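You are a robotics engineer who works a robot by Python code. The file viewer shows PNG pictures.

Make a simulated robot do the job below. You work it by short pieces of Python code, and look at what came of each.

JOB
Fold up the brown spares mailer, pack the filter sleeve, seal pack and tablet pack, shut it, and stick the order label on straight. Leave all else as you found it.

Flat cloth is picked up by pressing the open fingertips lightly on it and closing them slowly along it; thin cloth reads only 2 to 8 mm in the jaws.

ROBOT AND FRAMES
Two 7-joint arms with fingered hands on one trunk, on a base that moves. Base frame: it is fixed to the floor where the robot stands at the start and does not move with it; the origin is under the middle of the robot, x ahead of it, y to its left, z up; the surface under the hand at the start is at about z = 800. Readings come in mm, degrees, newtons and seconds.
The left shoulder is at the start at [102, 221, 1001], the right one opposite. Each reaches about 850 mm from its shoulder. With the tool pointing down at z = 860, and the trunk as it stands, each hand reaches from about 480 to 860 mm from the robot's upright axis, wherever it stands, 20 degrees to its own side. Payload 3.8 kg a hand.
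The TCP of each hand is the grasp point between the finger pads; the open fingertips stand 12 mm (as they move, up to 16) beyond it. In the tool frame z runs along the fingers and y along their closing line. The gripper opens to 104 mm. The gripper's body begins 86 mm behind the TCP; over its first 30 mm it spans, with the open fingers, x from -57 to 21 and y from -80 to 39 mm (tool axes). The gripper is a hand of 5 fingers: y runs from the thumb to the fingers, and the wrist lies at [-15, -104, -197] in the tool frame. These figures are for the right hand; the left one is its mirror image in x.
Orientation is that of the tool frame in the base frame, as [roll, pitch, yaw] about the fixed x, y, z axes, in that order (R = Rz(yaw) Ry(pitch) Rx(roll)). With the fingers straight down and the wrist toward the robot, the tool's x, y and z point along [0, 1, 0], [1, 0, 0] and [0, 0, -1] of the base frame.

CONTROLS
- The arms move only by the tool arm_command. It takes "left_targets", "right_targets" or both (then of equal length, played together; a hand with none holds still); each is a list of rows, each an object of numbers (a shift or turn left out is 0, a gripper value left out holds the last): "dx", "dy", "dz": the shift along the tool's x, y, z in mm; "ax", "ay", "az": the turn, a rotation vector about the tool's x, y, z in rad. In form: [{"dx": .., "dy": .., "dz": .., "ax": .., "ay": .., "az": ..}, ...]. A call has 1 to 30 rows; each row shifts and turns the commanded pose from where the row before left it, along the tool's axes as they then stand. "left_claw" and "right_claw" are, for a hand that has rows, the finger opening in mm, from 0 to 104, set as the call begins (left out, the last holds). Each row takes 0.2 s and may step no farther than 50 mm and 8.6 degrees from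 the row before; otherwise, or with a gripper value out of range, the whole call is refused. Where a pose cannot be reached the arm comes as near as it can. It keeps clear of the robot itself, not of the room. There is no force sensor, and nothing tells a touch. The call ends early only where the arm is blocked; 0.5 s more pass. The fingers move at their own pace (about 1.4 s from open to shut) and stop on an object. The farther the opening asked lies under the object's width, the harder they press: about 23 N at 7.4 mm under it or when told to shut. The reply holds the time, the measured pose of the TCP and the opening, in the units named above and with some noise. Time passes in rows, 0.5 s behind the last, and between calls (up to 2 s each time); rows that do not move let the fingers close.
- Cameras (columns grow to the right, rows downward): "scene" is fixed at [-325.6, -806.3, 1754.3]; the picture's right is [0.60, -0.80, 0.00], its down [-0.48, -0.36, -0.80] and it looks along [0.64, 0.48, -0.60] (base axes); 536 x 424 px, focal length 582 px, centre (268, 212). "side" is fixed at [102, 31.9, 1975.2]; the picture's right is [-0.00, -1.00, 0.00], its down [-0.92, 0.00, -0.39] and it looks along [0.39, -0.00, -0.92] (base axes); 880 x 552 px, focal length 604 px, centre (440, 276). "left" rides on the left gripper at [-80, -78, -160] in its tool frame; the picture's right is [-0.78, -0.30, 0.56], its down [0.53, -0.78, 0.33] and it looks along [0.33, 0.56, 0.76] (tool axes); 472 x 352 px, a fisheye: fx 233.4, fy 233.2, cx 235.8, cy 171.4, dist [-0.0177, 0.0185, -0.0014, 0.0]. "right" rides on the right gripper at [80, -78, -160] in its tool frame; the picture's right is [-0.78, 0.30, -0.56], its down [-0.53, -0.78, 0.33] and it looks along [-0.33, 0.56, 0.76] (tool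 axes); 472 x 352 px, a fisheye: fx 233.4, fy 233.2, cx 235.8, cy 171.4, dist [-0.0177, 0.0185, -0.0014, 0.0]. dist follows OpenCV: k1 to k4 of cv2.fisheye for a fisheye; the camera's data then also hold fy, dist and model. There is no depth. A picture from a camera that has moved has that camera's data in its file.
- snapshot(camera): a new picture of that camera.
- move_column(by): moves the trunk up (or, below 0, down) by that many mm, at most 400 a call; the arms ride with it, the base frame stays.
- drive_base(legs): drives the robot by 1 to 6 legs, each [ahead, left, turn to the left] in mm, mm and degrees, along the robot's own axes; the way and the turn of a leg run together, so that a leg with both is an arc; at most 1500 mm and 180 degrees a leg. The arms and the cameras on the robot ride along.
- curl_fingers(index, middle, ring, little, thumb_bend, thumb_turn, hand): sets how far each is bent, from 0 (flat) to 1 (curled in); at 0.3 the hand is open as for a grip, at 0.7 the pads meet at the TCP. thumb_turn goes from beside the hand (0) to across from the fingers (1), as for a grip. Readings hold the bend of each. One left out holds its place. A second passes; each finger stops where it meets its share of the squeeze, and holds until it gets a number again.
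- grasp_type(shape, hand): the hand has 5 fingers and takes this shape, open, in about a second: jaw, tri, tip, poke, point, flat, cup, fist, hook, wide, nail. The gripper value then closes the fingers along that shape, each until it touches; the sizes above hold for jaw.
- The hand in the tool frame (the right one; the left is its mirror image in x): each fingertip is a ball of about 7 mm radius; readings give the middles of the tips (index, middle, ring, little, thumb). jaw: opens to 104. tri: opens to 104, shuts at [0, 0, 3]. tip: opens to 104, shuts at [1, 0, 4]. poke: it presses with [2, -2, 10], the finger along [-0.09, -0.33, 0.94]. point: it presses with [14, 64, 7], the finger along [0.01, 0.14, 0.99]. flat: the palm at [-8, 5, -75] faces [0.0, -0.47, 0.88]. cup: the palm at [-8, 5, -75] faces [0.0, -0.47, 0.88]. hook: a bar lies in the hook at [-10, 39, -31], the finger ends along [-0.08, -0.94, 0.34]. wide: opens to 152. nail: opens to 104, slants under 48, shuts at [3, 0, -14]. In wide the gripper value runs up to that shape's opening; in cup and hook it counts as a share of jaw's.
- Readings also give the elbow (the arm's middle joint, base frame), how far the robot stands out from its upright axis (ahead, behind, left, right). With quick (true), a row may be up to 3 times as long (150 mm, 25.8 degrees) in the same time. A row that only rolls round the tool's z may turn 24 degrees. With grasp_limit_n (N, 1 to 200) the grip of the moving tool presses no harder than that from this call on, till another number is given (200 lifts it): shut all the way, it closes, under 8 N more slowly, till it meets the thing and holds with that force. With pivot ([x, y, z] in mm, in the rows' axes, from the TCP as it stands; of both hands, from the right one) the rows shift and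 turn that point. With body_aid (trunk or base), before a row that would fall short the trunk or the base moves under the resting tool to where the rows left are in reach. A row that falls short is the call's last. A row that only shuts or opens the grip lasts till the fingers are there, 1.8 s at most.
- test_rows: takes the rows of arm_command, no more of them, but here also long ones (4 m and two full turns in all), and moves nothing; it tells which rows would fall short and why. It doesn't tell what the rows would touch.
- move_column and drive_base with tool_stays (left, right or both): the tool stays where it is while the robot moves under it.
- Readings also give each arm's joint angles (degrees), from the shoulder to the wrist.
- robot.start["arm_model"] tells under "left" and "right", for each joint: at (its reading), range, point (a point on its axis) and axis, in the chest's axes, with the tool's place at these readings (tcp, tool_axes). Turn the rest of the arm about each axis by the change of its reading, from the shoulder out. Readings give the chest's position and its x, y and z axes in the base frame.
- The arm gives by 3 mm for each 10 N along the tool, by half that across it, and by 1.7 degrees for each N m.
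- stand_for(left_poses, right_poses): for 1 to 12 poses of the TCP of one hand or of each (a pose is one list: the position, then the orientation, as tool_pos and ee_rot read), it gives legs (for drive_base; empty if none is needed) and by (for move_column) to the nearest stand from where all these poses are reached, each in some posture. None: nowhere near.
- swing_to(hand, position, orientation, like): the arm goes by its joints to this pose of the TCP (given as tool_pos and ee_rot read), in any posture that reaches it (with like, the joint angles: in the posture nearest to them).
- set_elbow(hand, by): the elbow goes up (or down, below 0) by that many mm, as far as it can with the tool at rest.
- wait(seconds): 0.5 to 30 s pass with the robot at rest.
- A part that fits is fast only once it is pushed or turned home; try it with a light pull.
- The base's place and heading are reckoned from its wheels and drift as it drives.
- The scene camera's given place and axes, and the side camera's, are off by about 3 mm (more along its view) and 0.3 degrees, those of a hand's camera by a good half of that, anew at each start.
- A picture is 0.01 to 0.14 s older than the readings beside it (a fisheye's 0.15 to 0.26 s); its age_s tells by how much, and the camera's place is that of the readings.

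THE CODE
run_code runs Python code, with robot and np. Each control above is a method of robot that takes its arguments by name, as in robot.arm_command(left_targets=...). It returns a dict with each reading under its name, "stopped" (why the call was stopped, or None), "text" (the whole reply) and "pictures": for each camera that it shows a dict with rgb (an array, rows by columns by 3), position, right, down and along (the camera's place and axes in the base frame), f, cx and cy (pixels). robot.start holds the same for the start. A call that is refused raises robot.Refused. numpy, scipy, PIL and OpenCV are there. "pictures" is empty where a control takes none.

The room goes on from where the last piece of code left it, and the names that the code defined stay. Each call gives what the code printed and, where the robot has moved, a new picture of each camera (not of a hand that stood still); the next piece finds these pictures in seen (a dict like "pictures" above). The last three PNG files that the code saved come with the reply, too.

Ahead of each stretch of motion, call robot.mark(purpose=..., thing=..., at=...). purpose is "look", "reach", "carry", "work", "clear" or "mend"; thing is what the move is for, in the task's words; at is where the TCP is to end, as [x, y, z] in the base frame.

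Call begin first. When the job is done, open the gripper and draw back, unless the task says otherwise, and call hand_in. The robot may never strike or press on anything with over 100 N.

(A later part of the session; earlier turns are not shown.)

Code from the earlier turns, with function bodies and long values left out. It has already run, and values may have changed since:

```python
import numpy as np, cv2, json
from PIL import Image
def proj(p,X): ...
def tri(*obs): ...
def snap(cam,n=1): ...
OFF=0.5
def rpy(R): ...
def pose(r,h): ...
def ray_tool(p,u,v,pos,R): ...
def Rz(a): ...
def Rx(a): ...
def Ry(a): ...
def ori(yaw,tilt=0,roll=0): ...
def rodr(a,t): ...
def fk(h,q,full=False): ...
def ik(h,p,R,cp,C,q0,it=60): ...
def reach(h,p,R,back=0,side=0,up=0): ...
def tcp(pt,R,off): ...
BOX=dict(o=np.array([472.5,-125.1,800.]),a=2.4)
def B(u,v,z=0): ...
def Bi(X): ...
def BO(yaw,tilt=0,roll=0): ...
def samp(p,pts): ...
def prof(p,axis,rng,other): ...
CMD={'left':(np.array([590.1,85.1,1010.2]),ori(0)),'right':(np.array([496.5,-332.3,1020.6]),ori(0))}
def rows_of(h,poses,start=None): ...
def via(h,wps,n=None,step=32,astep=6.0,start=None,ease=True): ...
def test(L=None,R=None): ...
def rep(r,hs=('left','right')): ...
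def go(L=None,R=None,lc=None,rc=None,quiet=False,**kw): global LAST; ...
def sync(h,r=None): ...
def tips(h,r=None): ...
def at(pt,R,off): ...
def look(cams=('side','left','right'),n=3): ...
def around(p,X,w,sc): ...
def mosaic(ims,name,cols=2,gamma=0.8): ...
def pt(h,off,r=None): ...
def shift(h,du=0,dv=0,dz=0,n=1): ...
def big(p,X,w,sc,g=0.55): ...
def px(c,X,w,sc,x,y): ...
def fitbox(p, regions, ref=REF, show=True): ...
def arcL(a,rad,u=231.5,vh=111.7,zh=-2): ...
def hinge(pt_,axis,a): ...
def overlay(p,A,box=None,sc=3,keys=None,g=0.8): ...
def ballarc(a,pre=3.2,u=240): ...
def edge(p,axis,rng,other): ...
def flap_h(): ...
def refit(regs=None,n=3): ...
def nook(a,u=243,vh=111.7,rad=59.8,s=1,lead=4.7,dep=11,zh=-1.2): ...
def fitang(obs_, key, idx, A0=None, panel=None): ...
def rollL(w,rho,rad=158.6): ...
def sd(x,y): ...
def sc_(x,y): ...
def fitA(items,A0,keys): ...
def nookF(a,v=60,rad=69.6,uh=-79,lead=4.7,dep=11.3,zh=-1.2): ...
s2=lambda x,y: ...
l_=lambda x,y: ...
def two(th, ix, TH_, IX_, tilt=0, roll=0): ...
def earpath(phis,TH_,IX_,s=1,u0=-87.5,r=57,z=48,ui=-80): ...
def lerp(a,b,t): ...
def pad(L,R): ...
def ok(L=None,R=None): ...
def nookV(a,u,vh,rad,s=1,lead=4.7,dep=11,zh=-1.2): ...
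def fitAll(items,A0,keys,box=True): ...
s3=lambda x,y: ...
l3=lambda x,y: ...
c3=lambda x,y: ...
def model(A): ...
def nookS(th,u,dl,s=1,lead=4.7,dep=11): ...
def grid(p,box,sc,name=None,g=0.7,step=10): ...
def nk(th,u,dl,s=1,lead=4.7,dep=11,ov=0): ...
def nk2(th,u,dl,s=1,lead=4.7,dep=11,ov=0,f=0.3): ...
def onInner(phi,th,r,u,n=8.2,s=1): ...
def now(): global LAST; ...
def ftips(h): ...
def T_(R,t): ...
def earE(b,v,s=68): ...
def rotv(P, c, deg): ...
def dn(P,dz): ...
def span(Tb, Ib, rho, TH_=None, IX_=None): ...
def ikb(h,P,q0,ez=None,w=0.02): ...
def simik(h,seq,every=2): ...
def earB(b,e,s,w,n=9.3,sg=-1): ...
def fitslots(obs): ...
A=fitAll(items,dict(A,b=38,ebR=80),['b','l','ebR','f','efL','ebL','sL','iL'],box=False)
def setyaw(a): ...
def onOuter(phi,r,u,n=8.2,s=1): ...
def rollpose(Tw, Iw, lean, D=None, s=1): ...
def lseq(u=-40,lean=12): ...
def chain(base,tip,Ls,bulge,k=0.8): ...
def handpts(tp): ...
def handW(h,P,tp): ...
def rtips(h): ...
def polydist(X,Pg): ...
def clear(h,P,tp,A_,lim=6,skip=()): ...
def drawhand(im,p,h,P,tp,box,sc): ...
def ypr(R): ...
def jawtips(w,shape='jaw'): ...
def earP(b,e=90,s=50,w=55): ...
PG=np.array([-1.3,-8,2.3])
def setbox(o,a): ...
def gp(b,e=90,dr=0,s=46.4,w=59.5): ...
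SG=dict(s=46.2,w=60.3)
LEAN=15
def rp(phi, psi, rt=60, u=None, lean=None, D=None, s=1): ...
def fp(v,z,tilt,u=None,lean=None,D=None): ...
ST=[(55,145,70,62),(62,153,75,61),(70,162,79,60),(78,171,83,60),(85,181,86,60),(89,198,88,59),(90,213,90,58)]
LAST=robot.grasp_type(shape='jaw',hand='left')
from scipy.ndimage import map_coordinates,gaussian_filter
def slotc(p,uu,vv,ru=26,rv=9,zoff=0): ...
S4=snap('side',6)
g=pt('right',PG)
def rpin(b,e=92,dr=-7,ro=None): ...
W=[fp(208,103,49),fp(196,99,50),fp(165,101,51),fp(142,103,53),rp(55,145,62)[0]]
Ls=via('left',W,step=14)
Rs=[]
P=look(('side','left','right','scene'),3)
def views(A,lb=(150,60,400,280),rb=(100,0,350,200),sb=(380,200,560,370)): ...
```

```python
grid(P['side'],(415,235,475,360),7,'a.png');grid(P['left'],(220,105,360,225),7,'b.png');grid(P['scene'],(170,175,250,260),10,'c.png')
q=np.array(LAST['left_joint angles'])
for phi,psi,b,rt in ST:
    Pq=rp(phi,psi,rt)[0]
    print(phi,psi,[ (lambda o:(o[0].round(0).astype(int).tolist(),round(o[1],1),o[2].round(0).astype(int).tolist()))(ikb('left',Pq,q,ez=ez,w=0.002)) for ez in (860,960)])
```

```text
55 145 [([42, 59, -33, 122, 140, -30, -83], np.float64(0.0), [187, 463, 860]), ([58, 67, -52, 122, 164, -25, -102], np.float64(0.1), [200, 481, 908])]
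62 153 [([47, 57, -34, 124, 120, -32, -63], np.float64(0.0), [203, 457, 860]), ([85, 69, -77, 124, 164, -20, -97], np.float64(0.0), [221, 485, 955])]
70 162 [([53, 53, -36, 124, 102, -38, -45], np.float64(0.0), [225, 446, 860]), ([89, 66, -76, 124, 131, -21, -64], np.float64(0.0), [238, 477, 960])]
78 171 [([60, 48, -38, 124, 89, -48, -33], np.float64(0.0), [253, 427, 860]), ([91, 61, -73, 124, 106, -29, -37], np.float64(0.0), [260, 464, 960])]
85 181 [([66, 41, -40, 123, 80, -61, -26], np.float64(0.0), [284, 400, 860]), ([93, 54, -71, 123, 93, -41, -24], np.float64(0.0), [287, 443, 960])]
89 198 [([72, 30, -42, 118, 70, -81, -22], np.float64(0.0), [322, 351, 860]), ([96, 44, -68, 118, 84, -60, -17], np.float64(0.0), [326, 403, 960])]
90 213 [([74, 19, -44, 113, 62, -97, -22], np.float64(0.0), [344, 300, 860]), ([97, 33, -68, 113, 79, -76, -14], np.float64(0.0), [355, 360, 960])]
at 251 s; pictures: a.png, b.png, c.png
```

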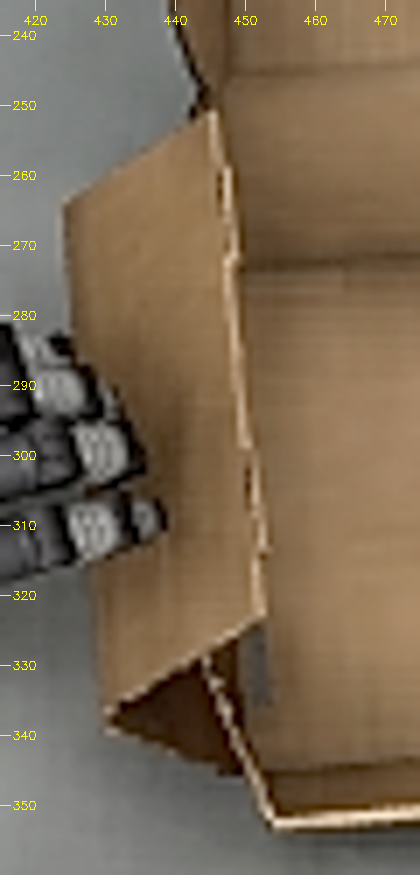

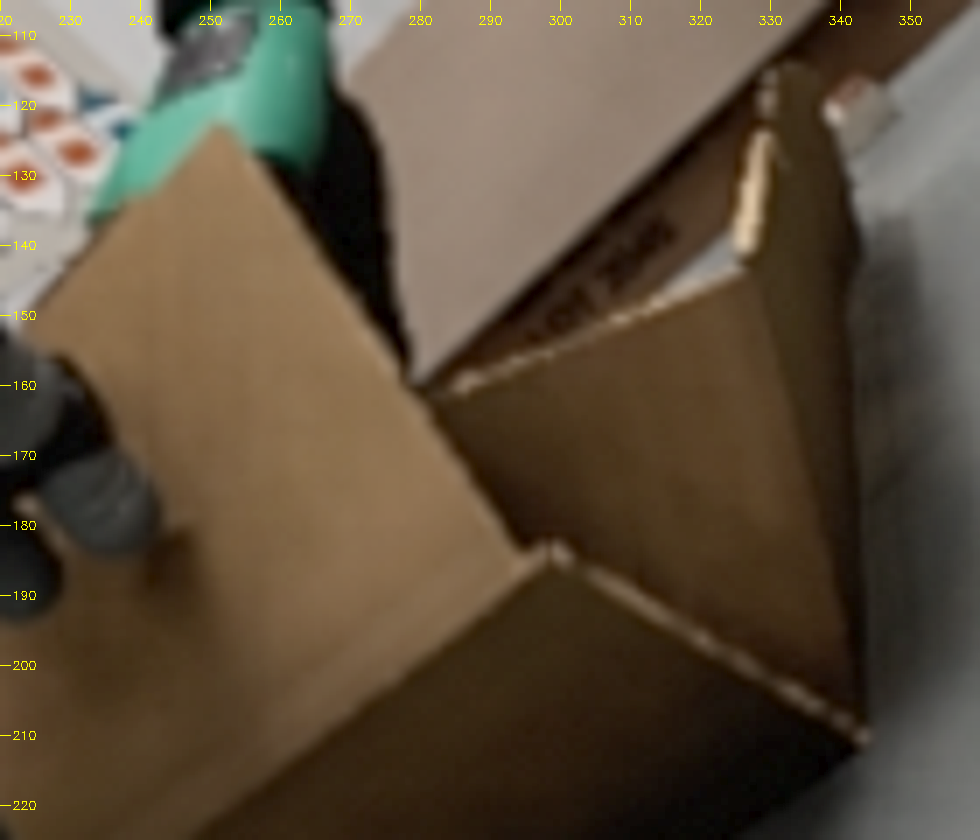

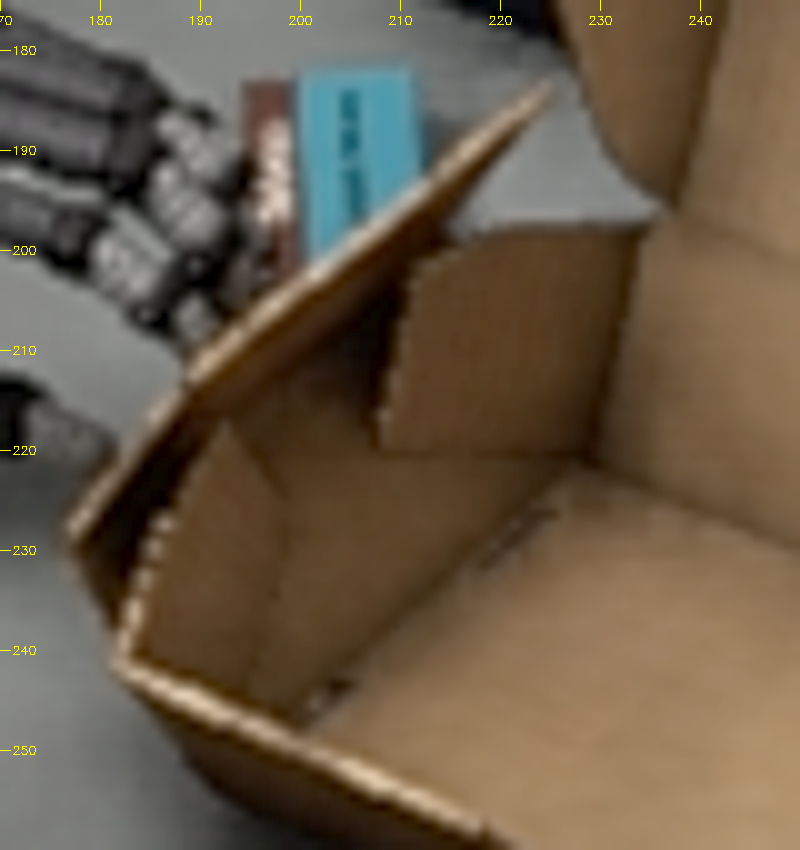

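```python
it=[((P['side'],452.7,322.6),'iL',1),((P['side'],445.7,250.8),'iL',2),((P['side'],430,339),'sL',1),((P['side'],453.8,352.7),'f',2),((P['side'],444,329.5),'efL',3),
((P['left'],251,122.5),'iL',1),((P['left'],299,183.5),'sL',1),((P['left'],343.5,210.5),'sL',0),((P['left'],327,142),'f',2),((P['left'],286,160),'efL',3),
((P['scene'],225,183.3),'iL',2),((P['scene'],181.5,241.5),'f',2),((P['scene'],208,220),'ebL',1),((P['scene'],233.5,197.6),'ebL',4)]
A=fitAll(it,A,['sL','iL','f','efL','ebL','b'],box=False)
M=model(A);print(M['efL'],M['ebL'],M['iL'])
print(tips('left'),clear('left',pose(LAST,'left'),rtips('left'),A))
```

```text
{'o': array([ 533.8, -105.7,  800. ]), 'a': np.float64(4.6473857154801905)} {'dL': 76, 'b': 62.0, 'l': 2.3, 'f': 60.1, 'efL': 73.2, 'efR': -8, 'ebL': 74.3, 'iL': 65.8, 'sL': 58.6, 'ebR': 92} res [-0.3  0.3 -0.3 -1.2  1.  -0.6  0.2  1.8  0.2 -0.4  0.7 -0.1 -2.3  0.7  0.6  4.2  3.8  0.8 -8.3  2.   0.3 -0.5 -1.   1.2 -0.2  0.4  1.4 -1. ]
[[ -80.5  120.3    2.6]
 [ -18.5  141.9   38.2]
 [ -44.4  141.9   83.3]
 [ -70.5  135.2   84.5]
 [-114.4  120.3   61.5]] [[ 80.4 120.3   2.6]
 [ 16.9 140.5  36.4]
 [ 41.3 140.5  82.3]
 [ 67.4 134.3  84.3]
 [112.3 120.3  62.7]] [[-76.  161.1  69.7]
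 [-74.  121.  128.3]
 [ 74.  121.  128.3]
 [ 76.  161.1  69.7]]
[[-35.2 150.9 101. ]
 [-18.4 154.7 104.3]
 [ -4.3 160.4 110.5]
 [  7.8 171.8 120.4]
 [-29.3 196.3  46.3]] [(1.7, 'iL', 'ixT')]
at 251 s; pictures: none, as the robot has not moved
```

```python
LAST=robot.set_elbow(hand='left',by=50);rep(LAST,['left'])
W=[fp(135,106,51),rp(66,152,61)[0]]
print(rp(66,152,61)[1],ypr(W[1][1]),Bi(W[1][0]+W[1][1]@[0,36.5,3]))
Ls=via('left',W,n=5)
Rs=[rpin(b) for b in (68,70,73,76,77)]
r=go(Ls,Rs)
print(tips('left'),pt('right',PG))
P=look(('side','left','right','scene'),3)
A.update(b=74,sL=66,iL=86,efL=80,ebL=80,f=66)
views(A)
```

```text
t 252.3 stopped: None
  left box [-29.9 178.3  76.3] err [0.7 2.  1.2] rot err [ 0.1 -0.3  0. ] w 57.5 q [ 50  70 -41 123 158 -30 -96] elb [180 491 910]
54.5 [-90.   47.9  15. ] [-30.  106.4 105.4]
t 253.8 stopped: None
  left box [-31.2 135.6  79.7] err [-0.6  2.6 -0.5] rot err [-0.3 -0.2 -0. ] w 58.5 q [ 61  64 -50 124 138 -24 -76] elb [214 476 904]
  right box [  33.5 -109.7   61.9] err [-0.   1.6  6.8] rot err [-0.2 -0.7  0.1] w 0.0 q [-34 110  52 109 130 -42 -79] elb [ 210 -488 1061]
[[-34.9 106.8 102.7]
 [-18.9 111.4 106. ]
 [ -4.8 116.7 112.5]
 [  7.3 127.3 123.2]
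 [-30.5 158.1  49.8]] [  35.2 -117.8   60. ]
at 254 s; pictures: scene, right, left, side, a.png
```

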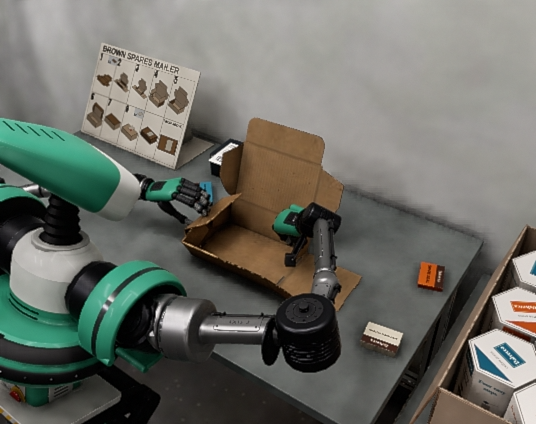

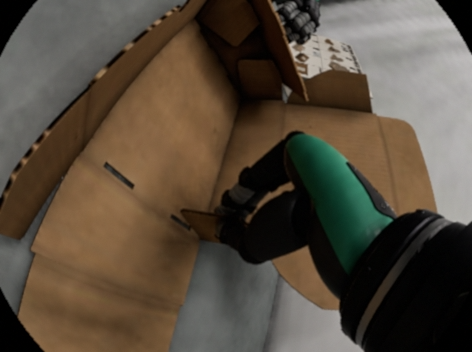

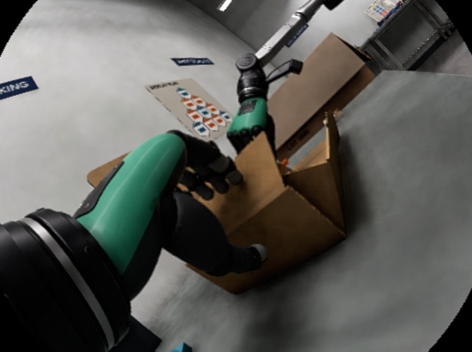

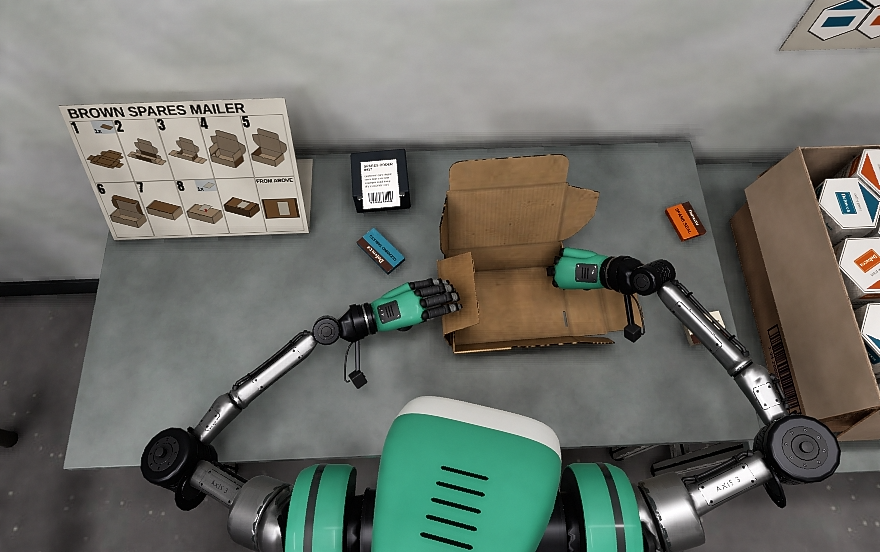

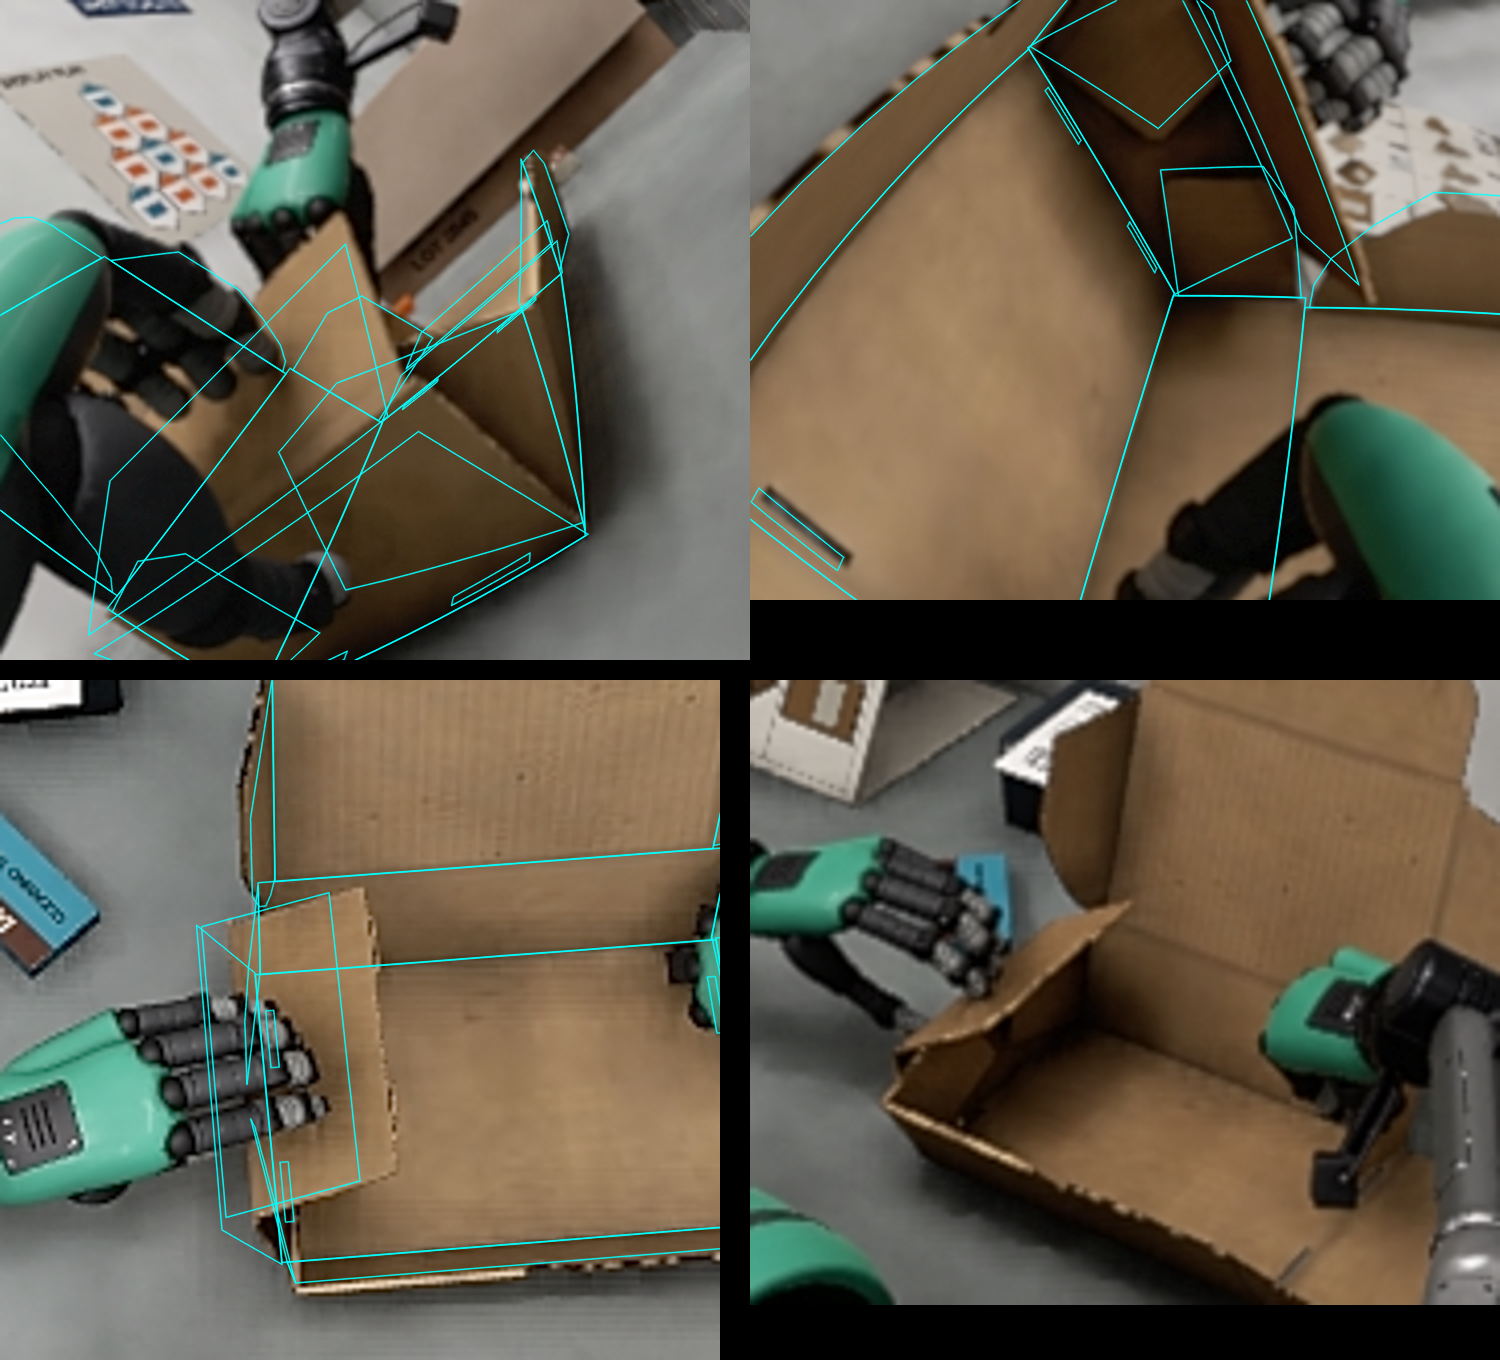

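```python
grid(P['side'],(425,235,495,360),7,'a.png');grid(P['left'],(230,110,370,250),7,'b.png');grid(P['scene'],(170,175,250,260),10,'c.png')
```

```text
at 254 s; pictures: a.png, b.png, c.png
```

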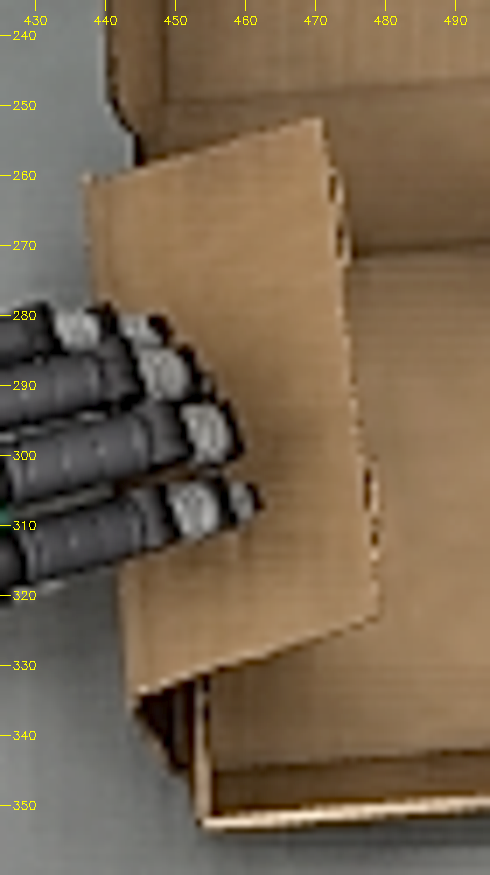

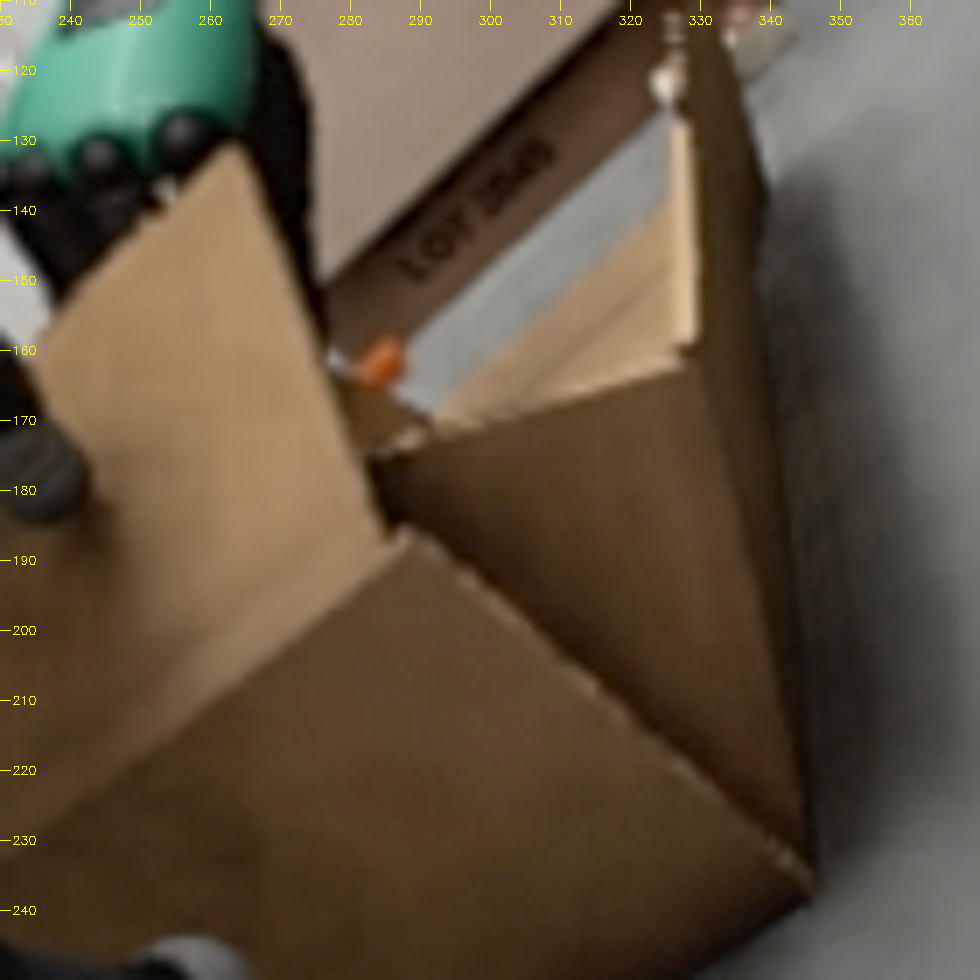

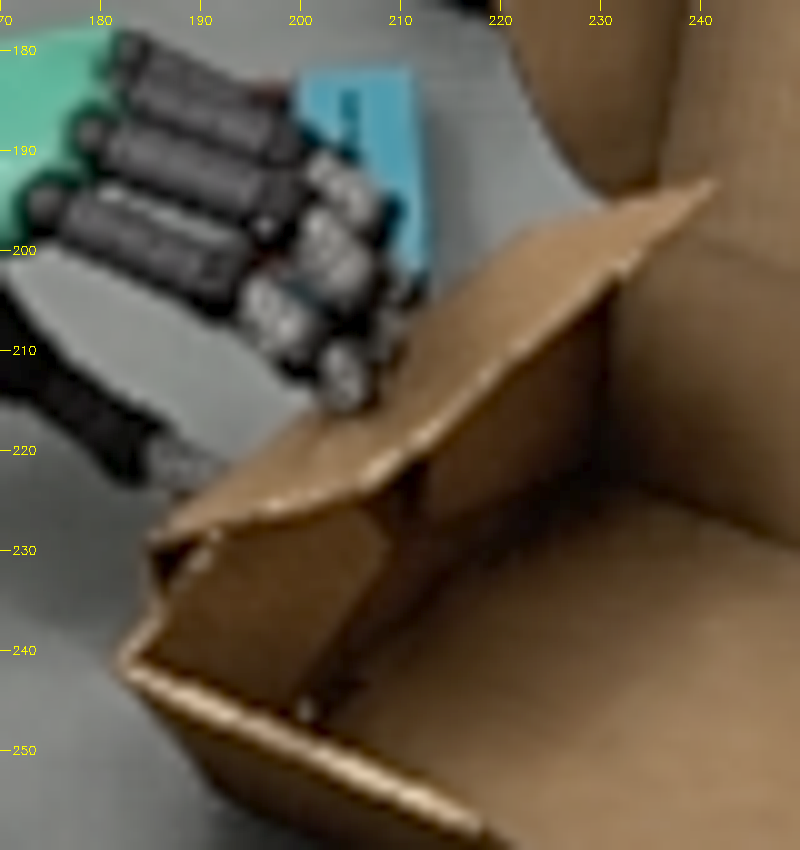

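```python
it=[((P['side'],479,323),'iL',1),((P['side'],470.5,252),'iL',2),((P['side'],444,335.5),'sL',1),((P['side'],454,352.7),'f',2),
((P['left'],263.5,130),'iL',1),((P['left'],288.5,186),'sL',1),((P['left'],346,238),'sL',0),((P['left'],328,160),'f',2),((P['left'],283,175),'efL',3),
((P['scene'],241.5,193),'iL',2),((P['scene'],206,223.5),'iL',1),((P['scene'],182,241.5),'f',2),((P['scene'],209,228.5),'efL',1),((P['scene'],190,229),'efL',3)]
A=fitAll(it,A,['sL','iL','f','efL'],box=False)
M=model(A);print(M['efL'],M['iL'],M['sL'])
print(tips('left'),clear('left',pose(LAST,'left'),rtips('left'),A))
n=np.cross(M['iL'][1]-M['iL'][0],M['iL'][3]-M['iL'][0]);n/=np.linalg.norm(n);print(n,(M['efL']-M['iL'][0])@n,(M['ebL']-M['iL'][0])@n)
for k in ('l','b'): pass
print(tri([(P['left'],283,175),(P['scene'],190,229)]) if False else '')
```

```text
{'o': array([ 533.8, -105.7,  800. ]), 'a': np.float64(4.6473857154801905)} {'dL': 76, 'b': 74, 'l': 2.3, 'f': 62.2, 'efL': 96.5, 'efR': -8, 'ebL': 80, 'iL': 68.6, 'sL': 80.6, 'ebR': 92} res [  0.1   0.    0.4  -1.4   0.7   0.3  -0.1   0.4  -0.3   0.8  -0.3   0.5  -0.2  -0.1   1.   -1.2 -13.4   0.1   0.1  -0.    0.1  -0.2  -0.9   0.2   0.3   1.8
   4.6  -3.4]
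[[ -80.4  120.3    2.7]
 [ -14.7  111.8   37.3]
 [ -39.   111.8   83.3]
 [ -65.7  114.4   85. ]
 [-112.1  120.3   62.8]] [[-76.  132.1  78.9]
 [-74.   71.1 115.2]
 [ 74.   71.1 115.2]
 [ 76.  132.1  78.9]] [[-80.  123.    0. ]
 [-80.  135.   72.5]
 [ 80.  135.   72.5]
 [ 80.  123.    0. ]]
[[-34.9 106.8 102.7]
 [-18.9 111.4 106. ]
 [ -4.8 116.7 112.5]
 [  7.3 127.3 123.2]
 [-30.5 158.1  49.8]] [(0.4, 'iL', 'ixT'), (5.6, 'iL', 'miT')]
[-0.   0.5  0.9] [-71.5 -46.1  -6.6  -3.8 -19.8] [-71.3 -47.2  -4.3  -0.1 -15.1]
at 254 s; pictures: none, as the robot has not moved
```

```python
IXL=np.array([-6,36.5,3.]);print(pt('left',IXL),Bi(CMD['left'][0]+CMD['left'][1]@IXL),Bi(onInner(80.6,68.6,34,-35)))
def ip(phi,psi,r,tilt,u=-35.5,n=8.2,off=None):
    return at(onInner(phi,psi-phi,r,u,n=n),BO(-90,tilt,0)@Ry(LEAN),IXL if off is None else off)
Ls=[ip(81,psi,r_,t) for psi,r_,t in ((153,35,46),(158,36,43.5),(163,37,41),(168,38,38.5),(171,38.5,37))]
Rs=[rpin(b) for b in (78.5,80.5,82.5,84.5,85)]
for Pq in Ls: print(Bi(Pq[0]+Pq[1]@IXL),Bi(Pq[0]+Pq[1]@[0,-36.5,3]))
print(ok(Ls,Rs),clear('right',Rs[-1],rtips('right'),dict(A,b=83),10,skip=('ebR',)),clear('left',Ls[-1],rtips('left'),dict(A,b=83,iL=90),10))
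```

```text
[-36.3 108.  103.9] [-35.8 105.2 104.3] [-35.  107.1 102.1]
[-35.5 103.9 100.8] [-29.7 155.7  49.4]
[-35.5 100.7  98.6] [-29.7 154.8  49.5]
[-35.5  97.8  96. ] [-29.7 153.9  49.3]
[-35.5  95.1  93.1] [-29.7 153.2  48.9]
[-35.5  93.6  91.2] [-29.7 152.9  48.5]
True [] [(-1.9, 'iL', 'ixT'), (2.8, 'iL', 'miT')]
at 254 s; pictures: scene, side
```

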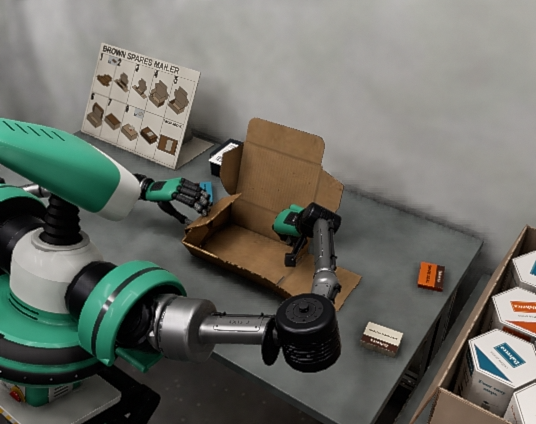

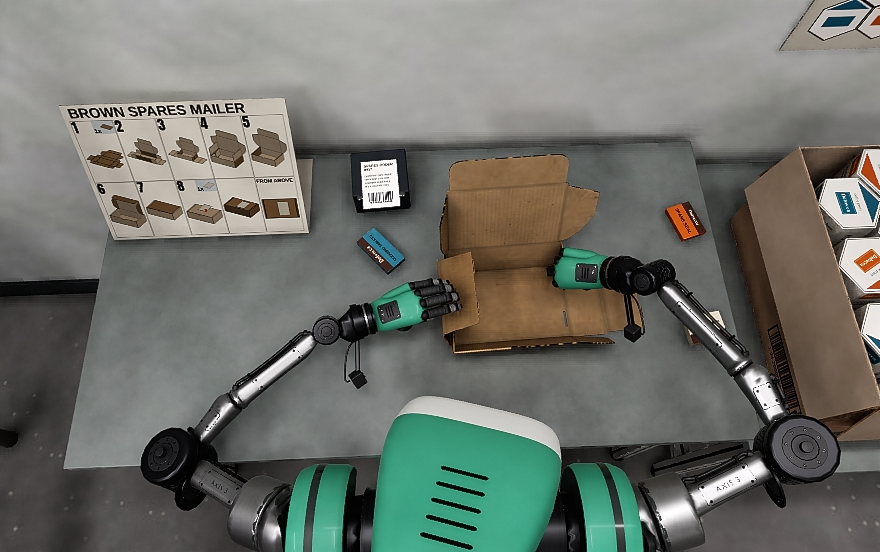

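```python
robot.mark(purpose='work',thing='brown spares mailer (left side wall)',at=Ls[-1][0].round(1).tolist())
r=go(Ls,Rs)
print(tips('left'),r['left_fingertips'],pt('right',PG))
P=look(('side','left','right','scene'),3)
A.update(b=82,sL=82,iL=86,efL=100,ebL=84,f=66)
views(A)
```

```text
t 255.3 stopped: None
  left box [-30.2 125.8  76.5] err [0.3 0.3 3.7] rot err [-0.3 -0.2  0.1] w 58.9 q [ 80  64 -65 125 117 -26 -51] elb [239 473 942]
  right box [  25.6 -109.6   53.1] err [-0.9  1.6  4.8] rot err [-0.  -0.6  0.1] w 0.0 q [-33 106  51 113 125 -38 -79] elb [ 195 -494 1051]
[[-35.1  92.7  95.3]
 [-17.9  97.1  97.8]
 [ -3.7 101.1 105.2]
 [  8.3 109.6 117.7]
 [-29.5 153.6  51.4]] [[-6.0, 37.7, 3.6], [11.8, 35.7, 3.7], [27.6, 37.0, -0.6], [43.2, 37.8, -12.0], [-0.2, -37.3, 3.2]] [  27.3 -117.6   51.3]
at 255 s; pictures: scene, right, left, side, a.png
```

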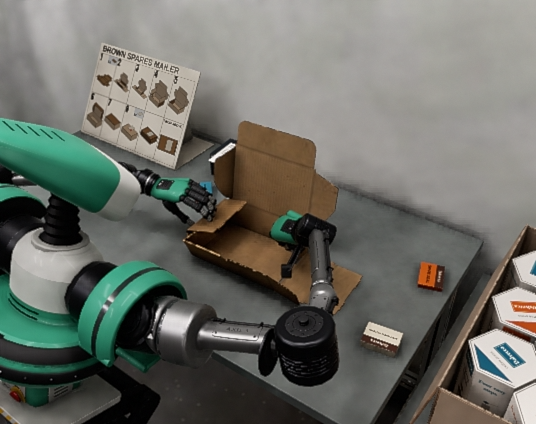

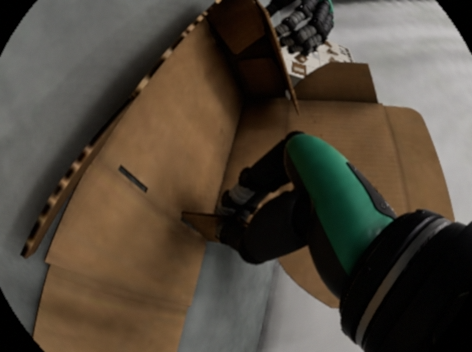

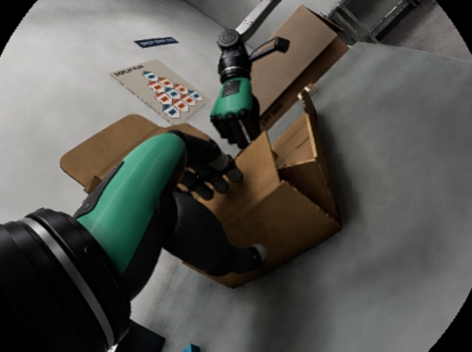

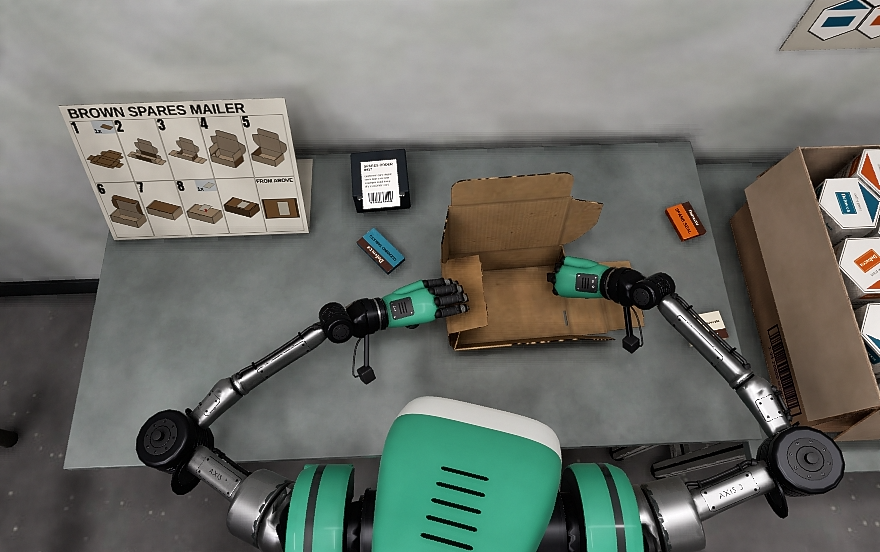

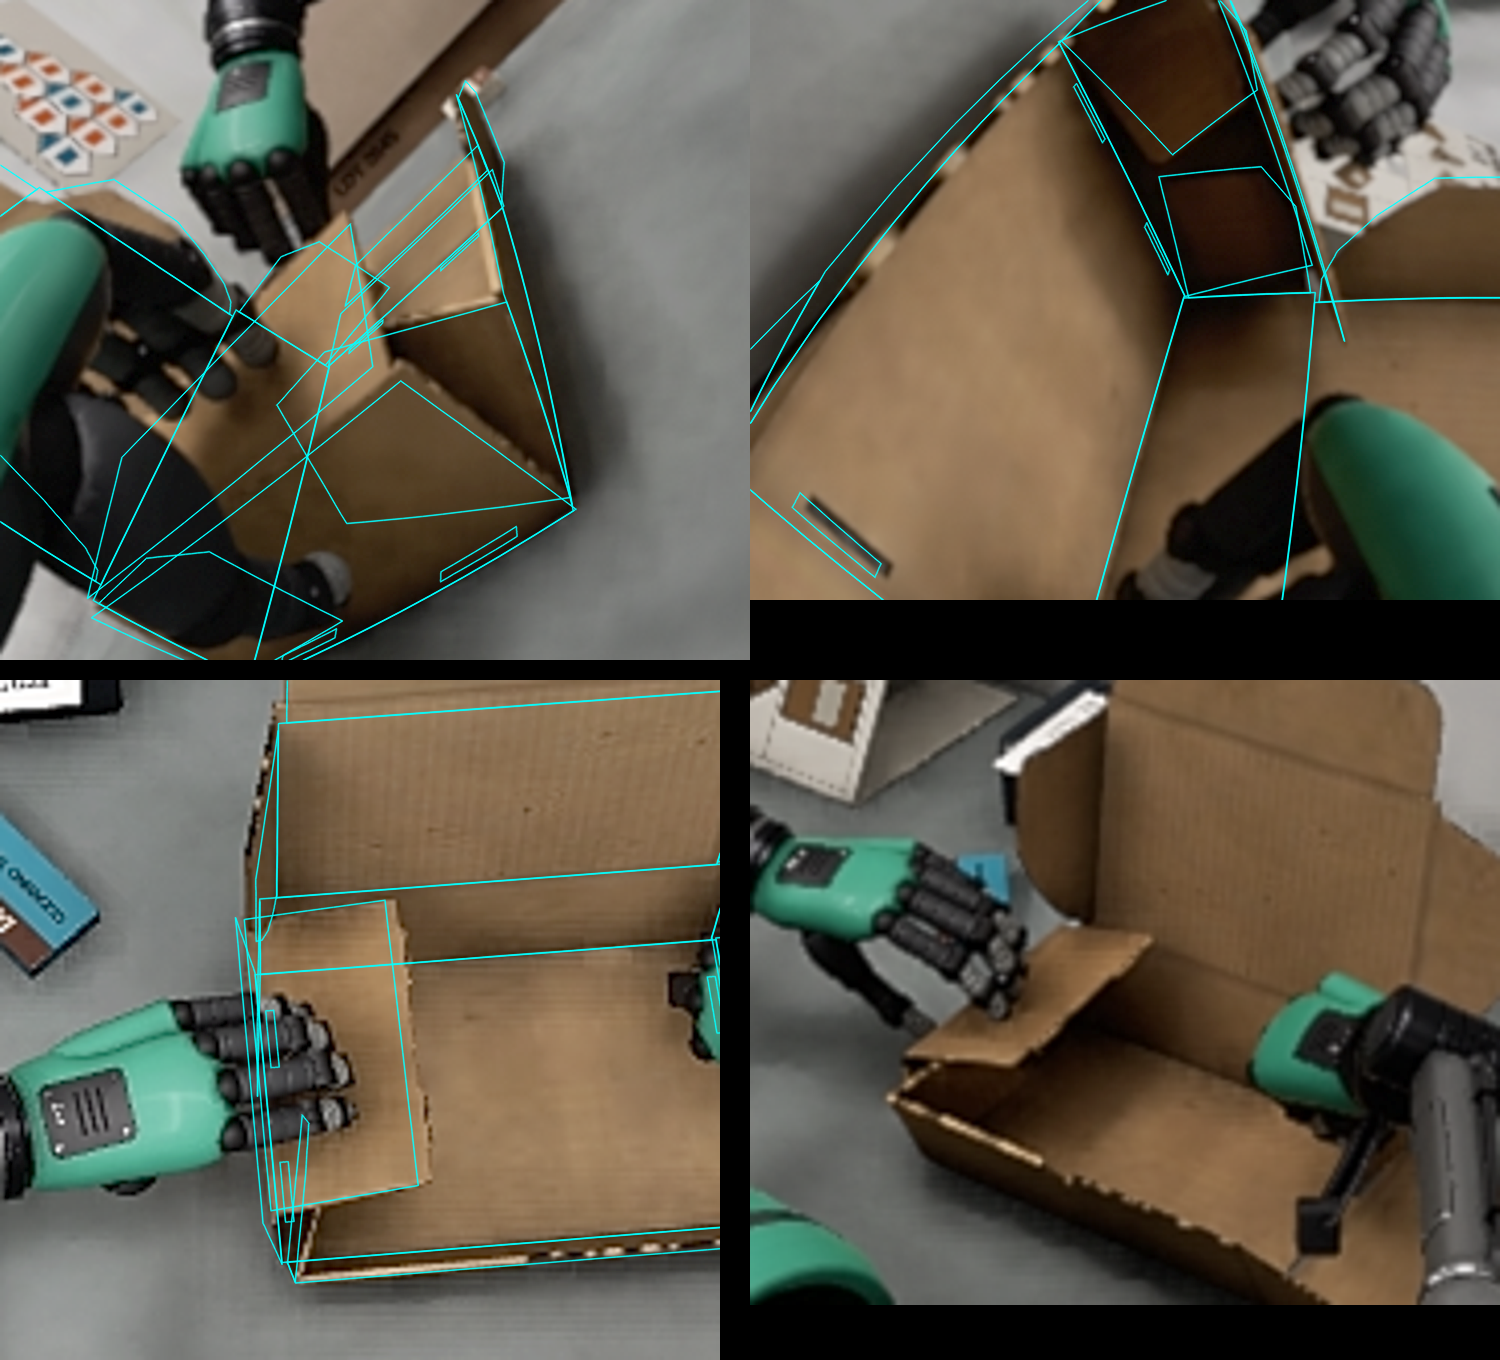

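```python
grid(P['side'],(430,240,500,360),7,'a.png');grid(P['left'],(230,110,370,250),7,'b.png');grid(P['right'],(200,0,320,125),8,'c.png',g=0.45)
```

```text
at 255 s; pictures: a.png, b.png, c.png
```

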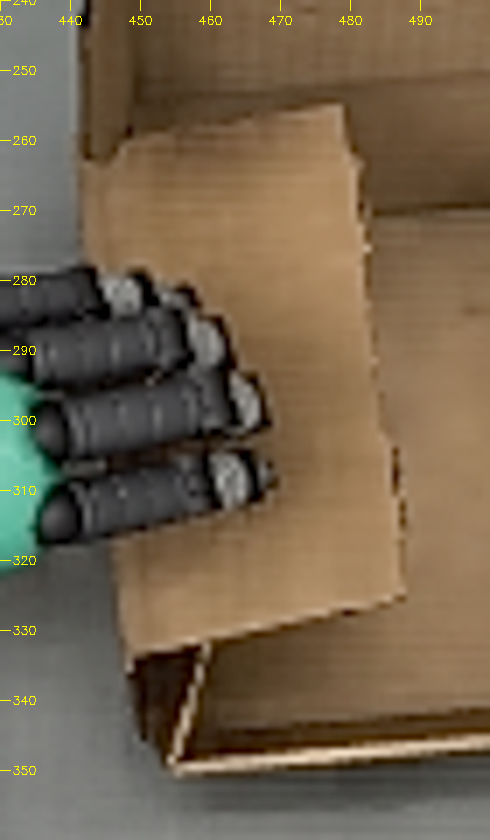

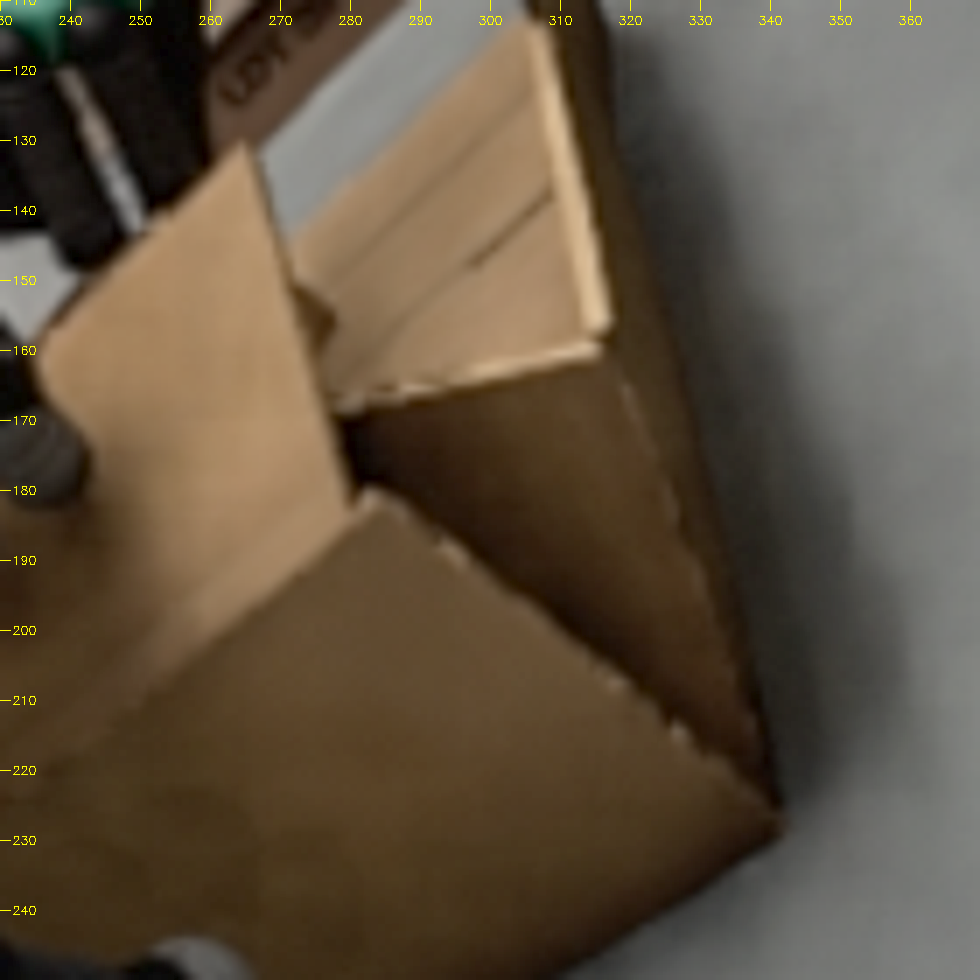

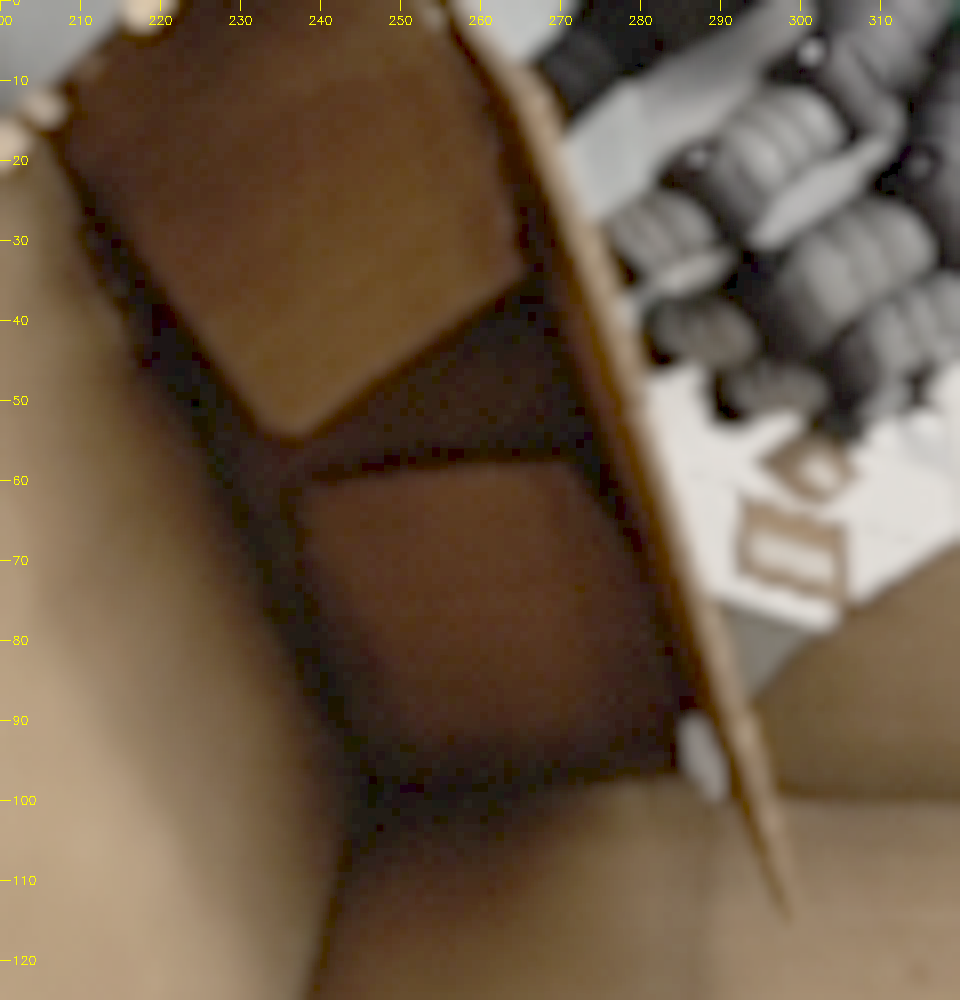

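```python
it=[((P['side'],487.5,325),'iL',1),((P['side'],478.7,255),'iL',2),((P['side'],448.5,335),'sL',1),((P['side'],454.5,349.8),'f',2),
((P['left'],264.5,130),'iL',1),((P['left'],283,180),'sL',1),((P['left'],341.5,228),'sL',0),((P['left'],316,158),'f',2),
((P['right'],235,55.5),'efL',1),((P['right'],266.5,33.5),'efL',2),((P['right'],237,60),'ebL',1),((P['right'],271.5,57),'ebL',2),((P['right'],298.5,114.5),'iL',2)]
A=fitAll(it,A,['sL','iL','f','efL','b','ebL'],box=False)
M=model(A);print(M['efL'],M['iL'],M['sL'])
n=np.cross(M['iL'][1]-M['iL'][0],M['iL'][3]-M['iL'][0]);n/=np.linalg.norm(n);print(n,(M['efL']-M['iL'][0])@n,(M['ebL']-M['iL'][0])@n,(tips('left')-M['iL'][0])@n)
print(proj(P['side'],B(*(0.3*M['efL'][4]+0.7*M['efL'][3]))))
```

```text
{'o': array([ 533.8, -105.7,  800. ]), 'a': np.float64(4.6473857154801905)} {'dL': 76, 'b': 80.4, 'l': 2.3, 'f': 67.2, 'efL': 112.0, 'efR': -8, 'ebL': 86.9, 'iL': 79.2, 'sL': 86.8, 'ebR': 92} res [ 0.1  0.5  0.3 -0.9  0.3  0.3 -0.8 -0.   0.3  0.4  0.2  1.5  0.3  1.5 -0.3  0.5  0.4 -0.6 -1.4 -0.6 -0.1 -0.3 -0.   0.2  1.5  1.6]
[[ -80.2  120.3    2.8]
 [ -16.3   92.3   29.6]
 [ -36.5   92.3   77.5]
 [ -61.5  100.9   82.2]
 [-106.5  120.3   65.5]] [[-76.  122.9  79. ]
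 [-74.   54.1  96.2]
 [ 74.   54.1  96.2]
 [ 76.  122.9  79. ]] [[-80.  123.    0. ]
 [-80.  127.1  73.4]
 [ 80.  127.1  73.4]
 [ 80.  123.    0. ]]
[-0.   0.2  1. ] [-74.6 -55.4  -8.8  -2.3 -13.8] [-74.4 -61.4 -11.6  -2.3  -9.4] [  8.5  11.9  20.1  34.3 -19.4]
[[459.3 331.4]]
at 255 s; pictures: none, as the robot has not moved
```

```python
c0=Bi(CMD['left'][0]+CMD['left'][1]@IXL);print(c0)
Ls=[at(B(c0[0],c0[1]+dv,c0[2]+dz),BO(-90,t,0)@Ry(LEAN),IXL) for dv,dz,t in ((-0.5,-2.5,36),(-1,-5,35),(-1.5,-7.5,34))]
Rs=[rpin(b) for b in (86.5,88,89)]
r=go(Ls,Rs)
print(tips('left'),r['left_fingertips'],pt('right',PG))
P=look(('side','left','right','scene'),3)
grid(P['side'],(430,240,500,360),7,'a.png');grid(P['left'],(230,110,370,250),7,'b.png');grid(P['right'],(200,0,320,125),8,'c.png',g=0.45)
```

```text
[-35.5  93.6  91.2]
t 256.4 stopped: None
  left box [-31.7 124.6  72.5] err [-1.2 -0.4  5.5] rot err [-0.9 -0.3  0.1] w 58.9 q [ 82  64 -67 124 112 -27 -47] elb [241 468 943]
  right box [  23.1 -110.4   50.2] err [-0.1  0.9  5.6] rot err [ 0.1 -1.   0.2] w 0.0 q [-33 104  50 115 123 -36 -80] elb [ 186 -500 1044]
[[-36.   90.   90.3]
 [-19.4  95.1  92.6]
 [ -5.3  98.8 100.1]
 [  6.8 106.7 113. ]
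 [-31.  153.4  48.6]] [[-5.5, 38.6, 3.9], [11.8, 35.7, 3.7], [27.6, 37.0, -0.6], [43.2, 37.8, -12.0], [-0.2, -37.3, 3.2]] [  24.9 -118.5   48.5]
at 256 s; pictures: scene, right, left, side, a.png, b.png, c.png
```

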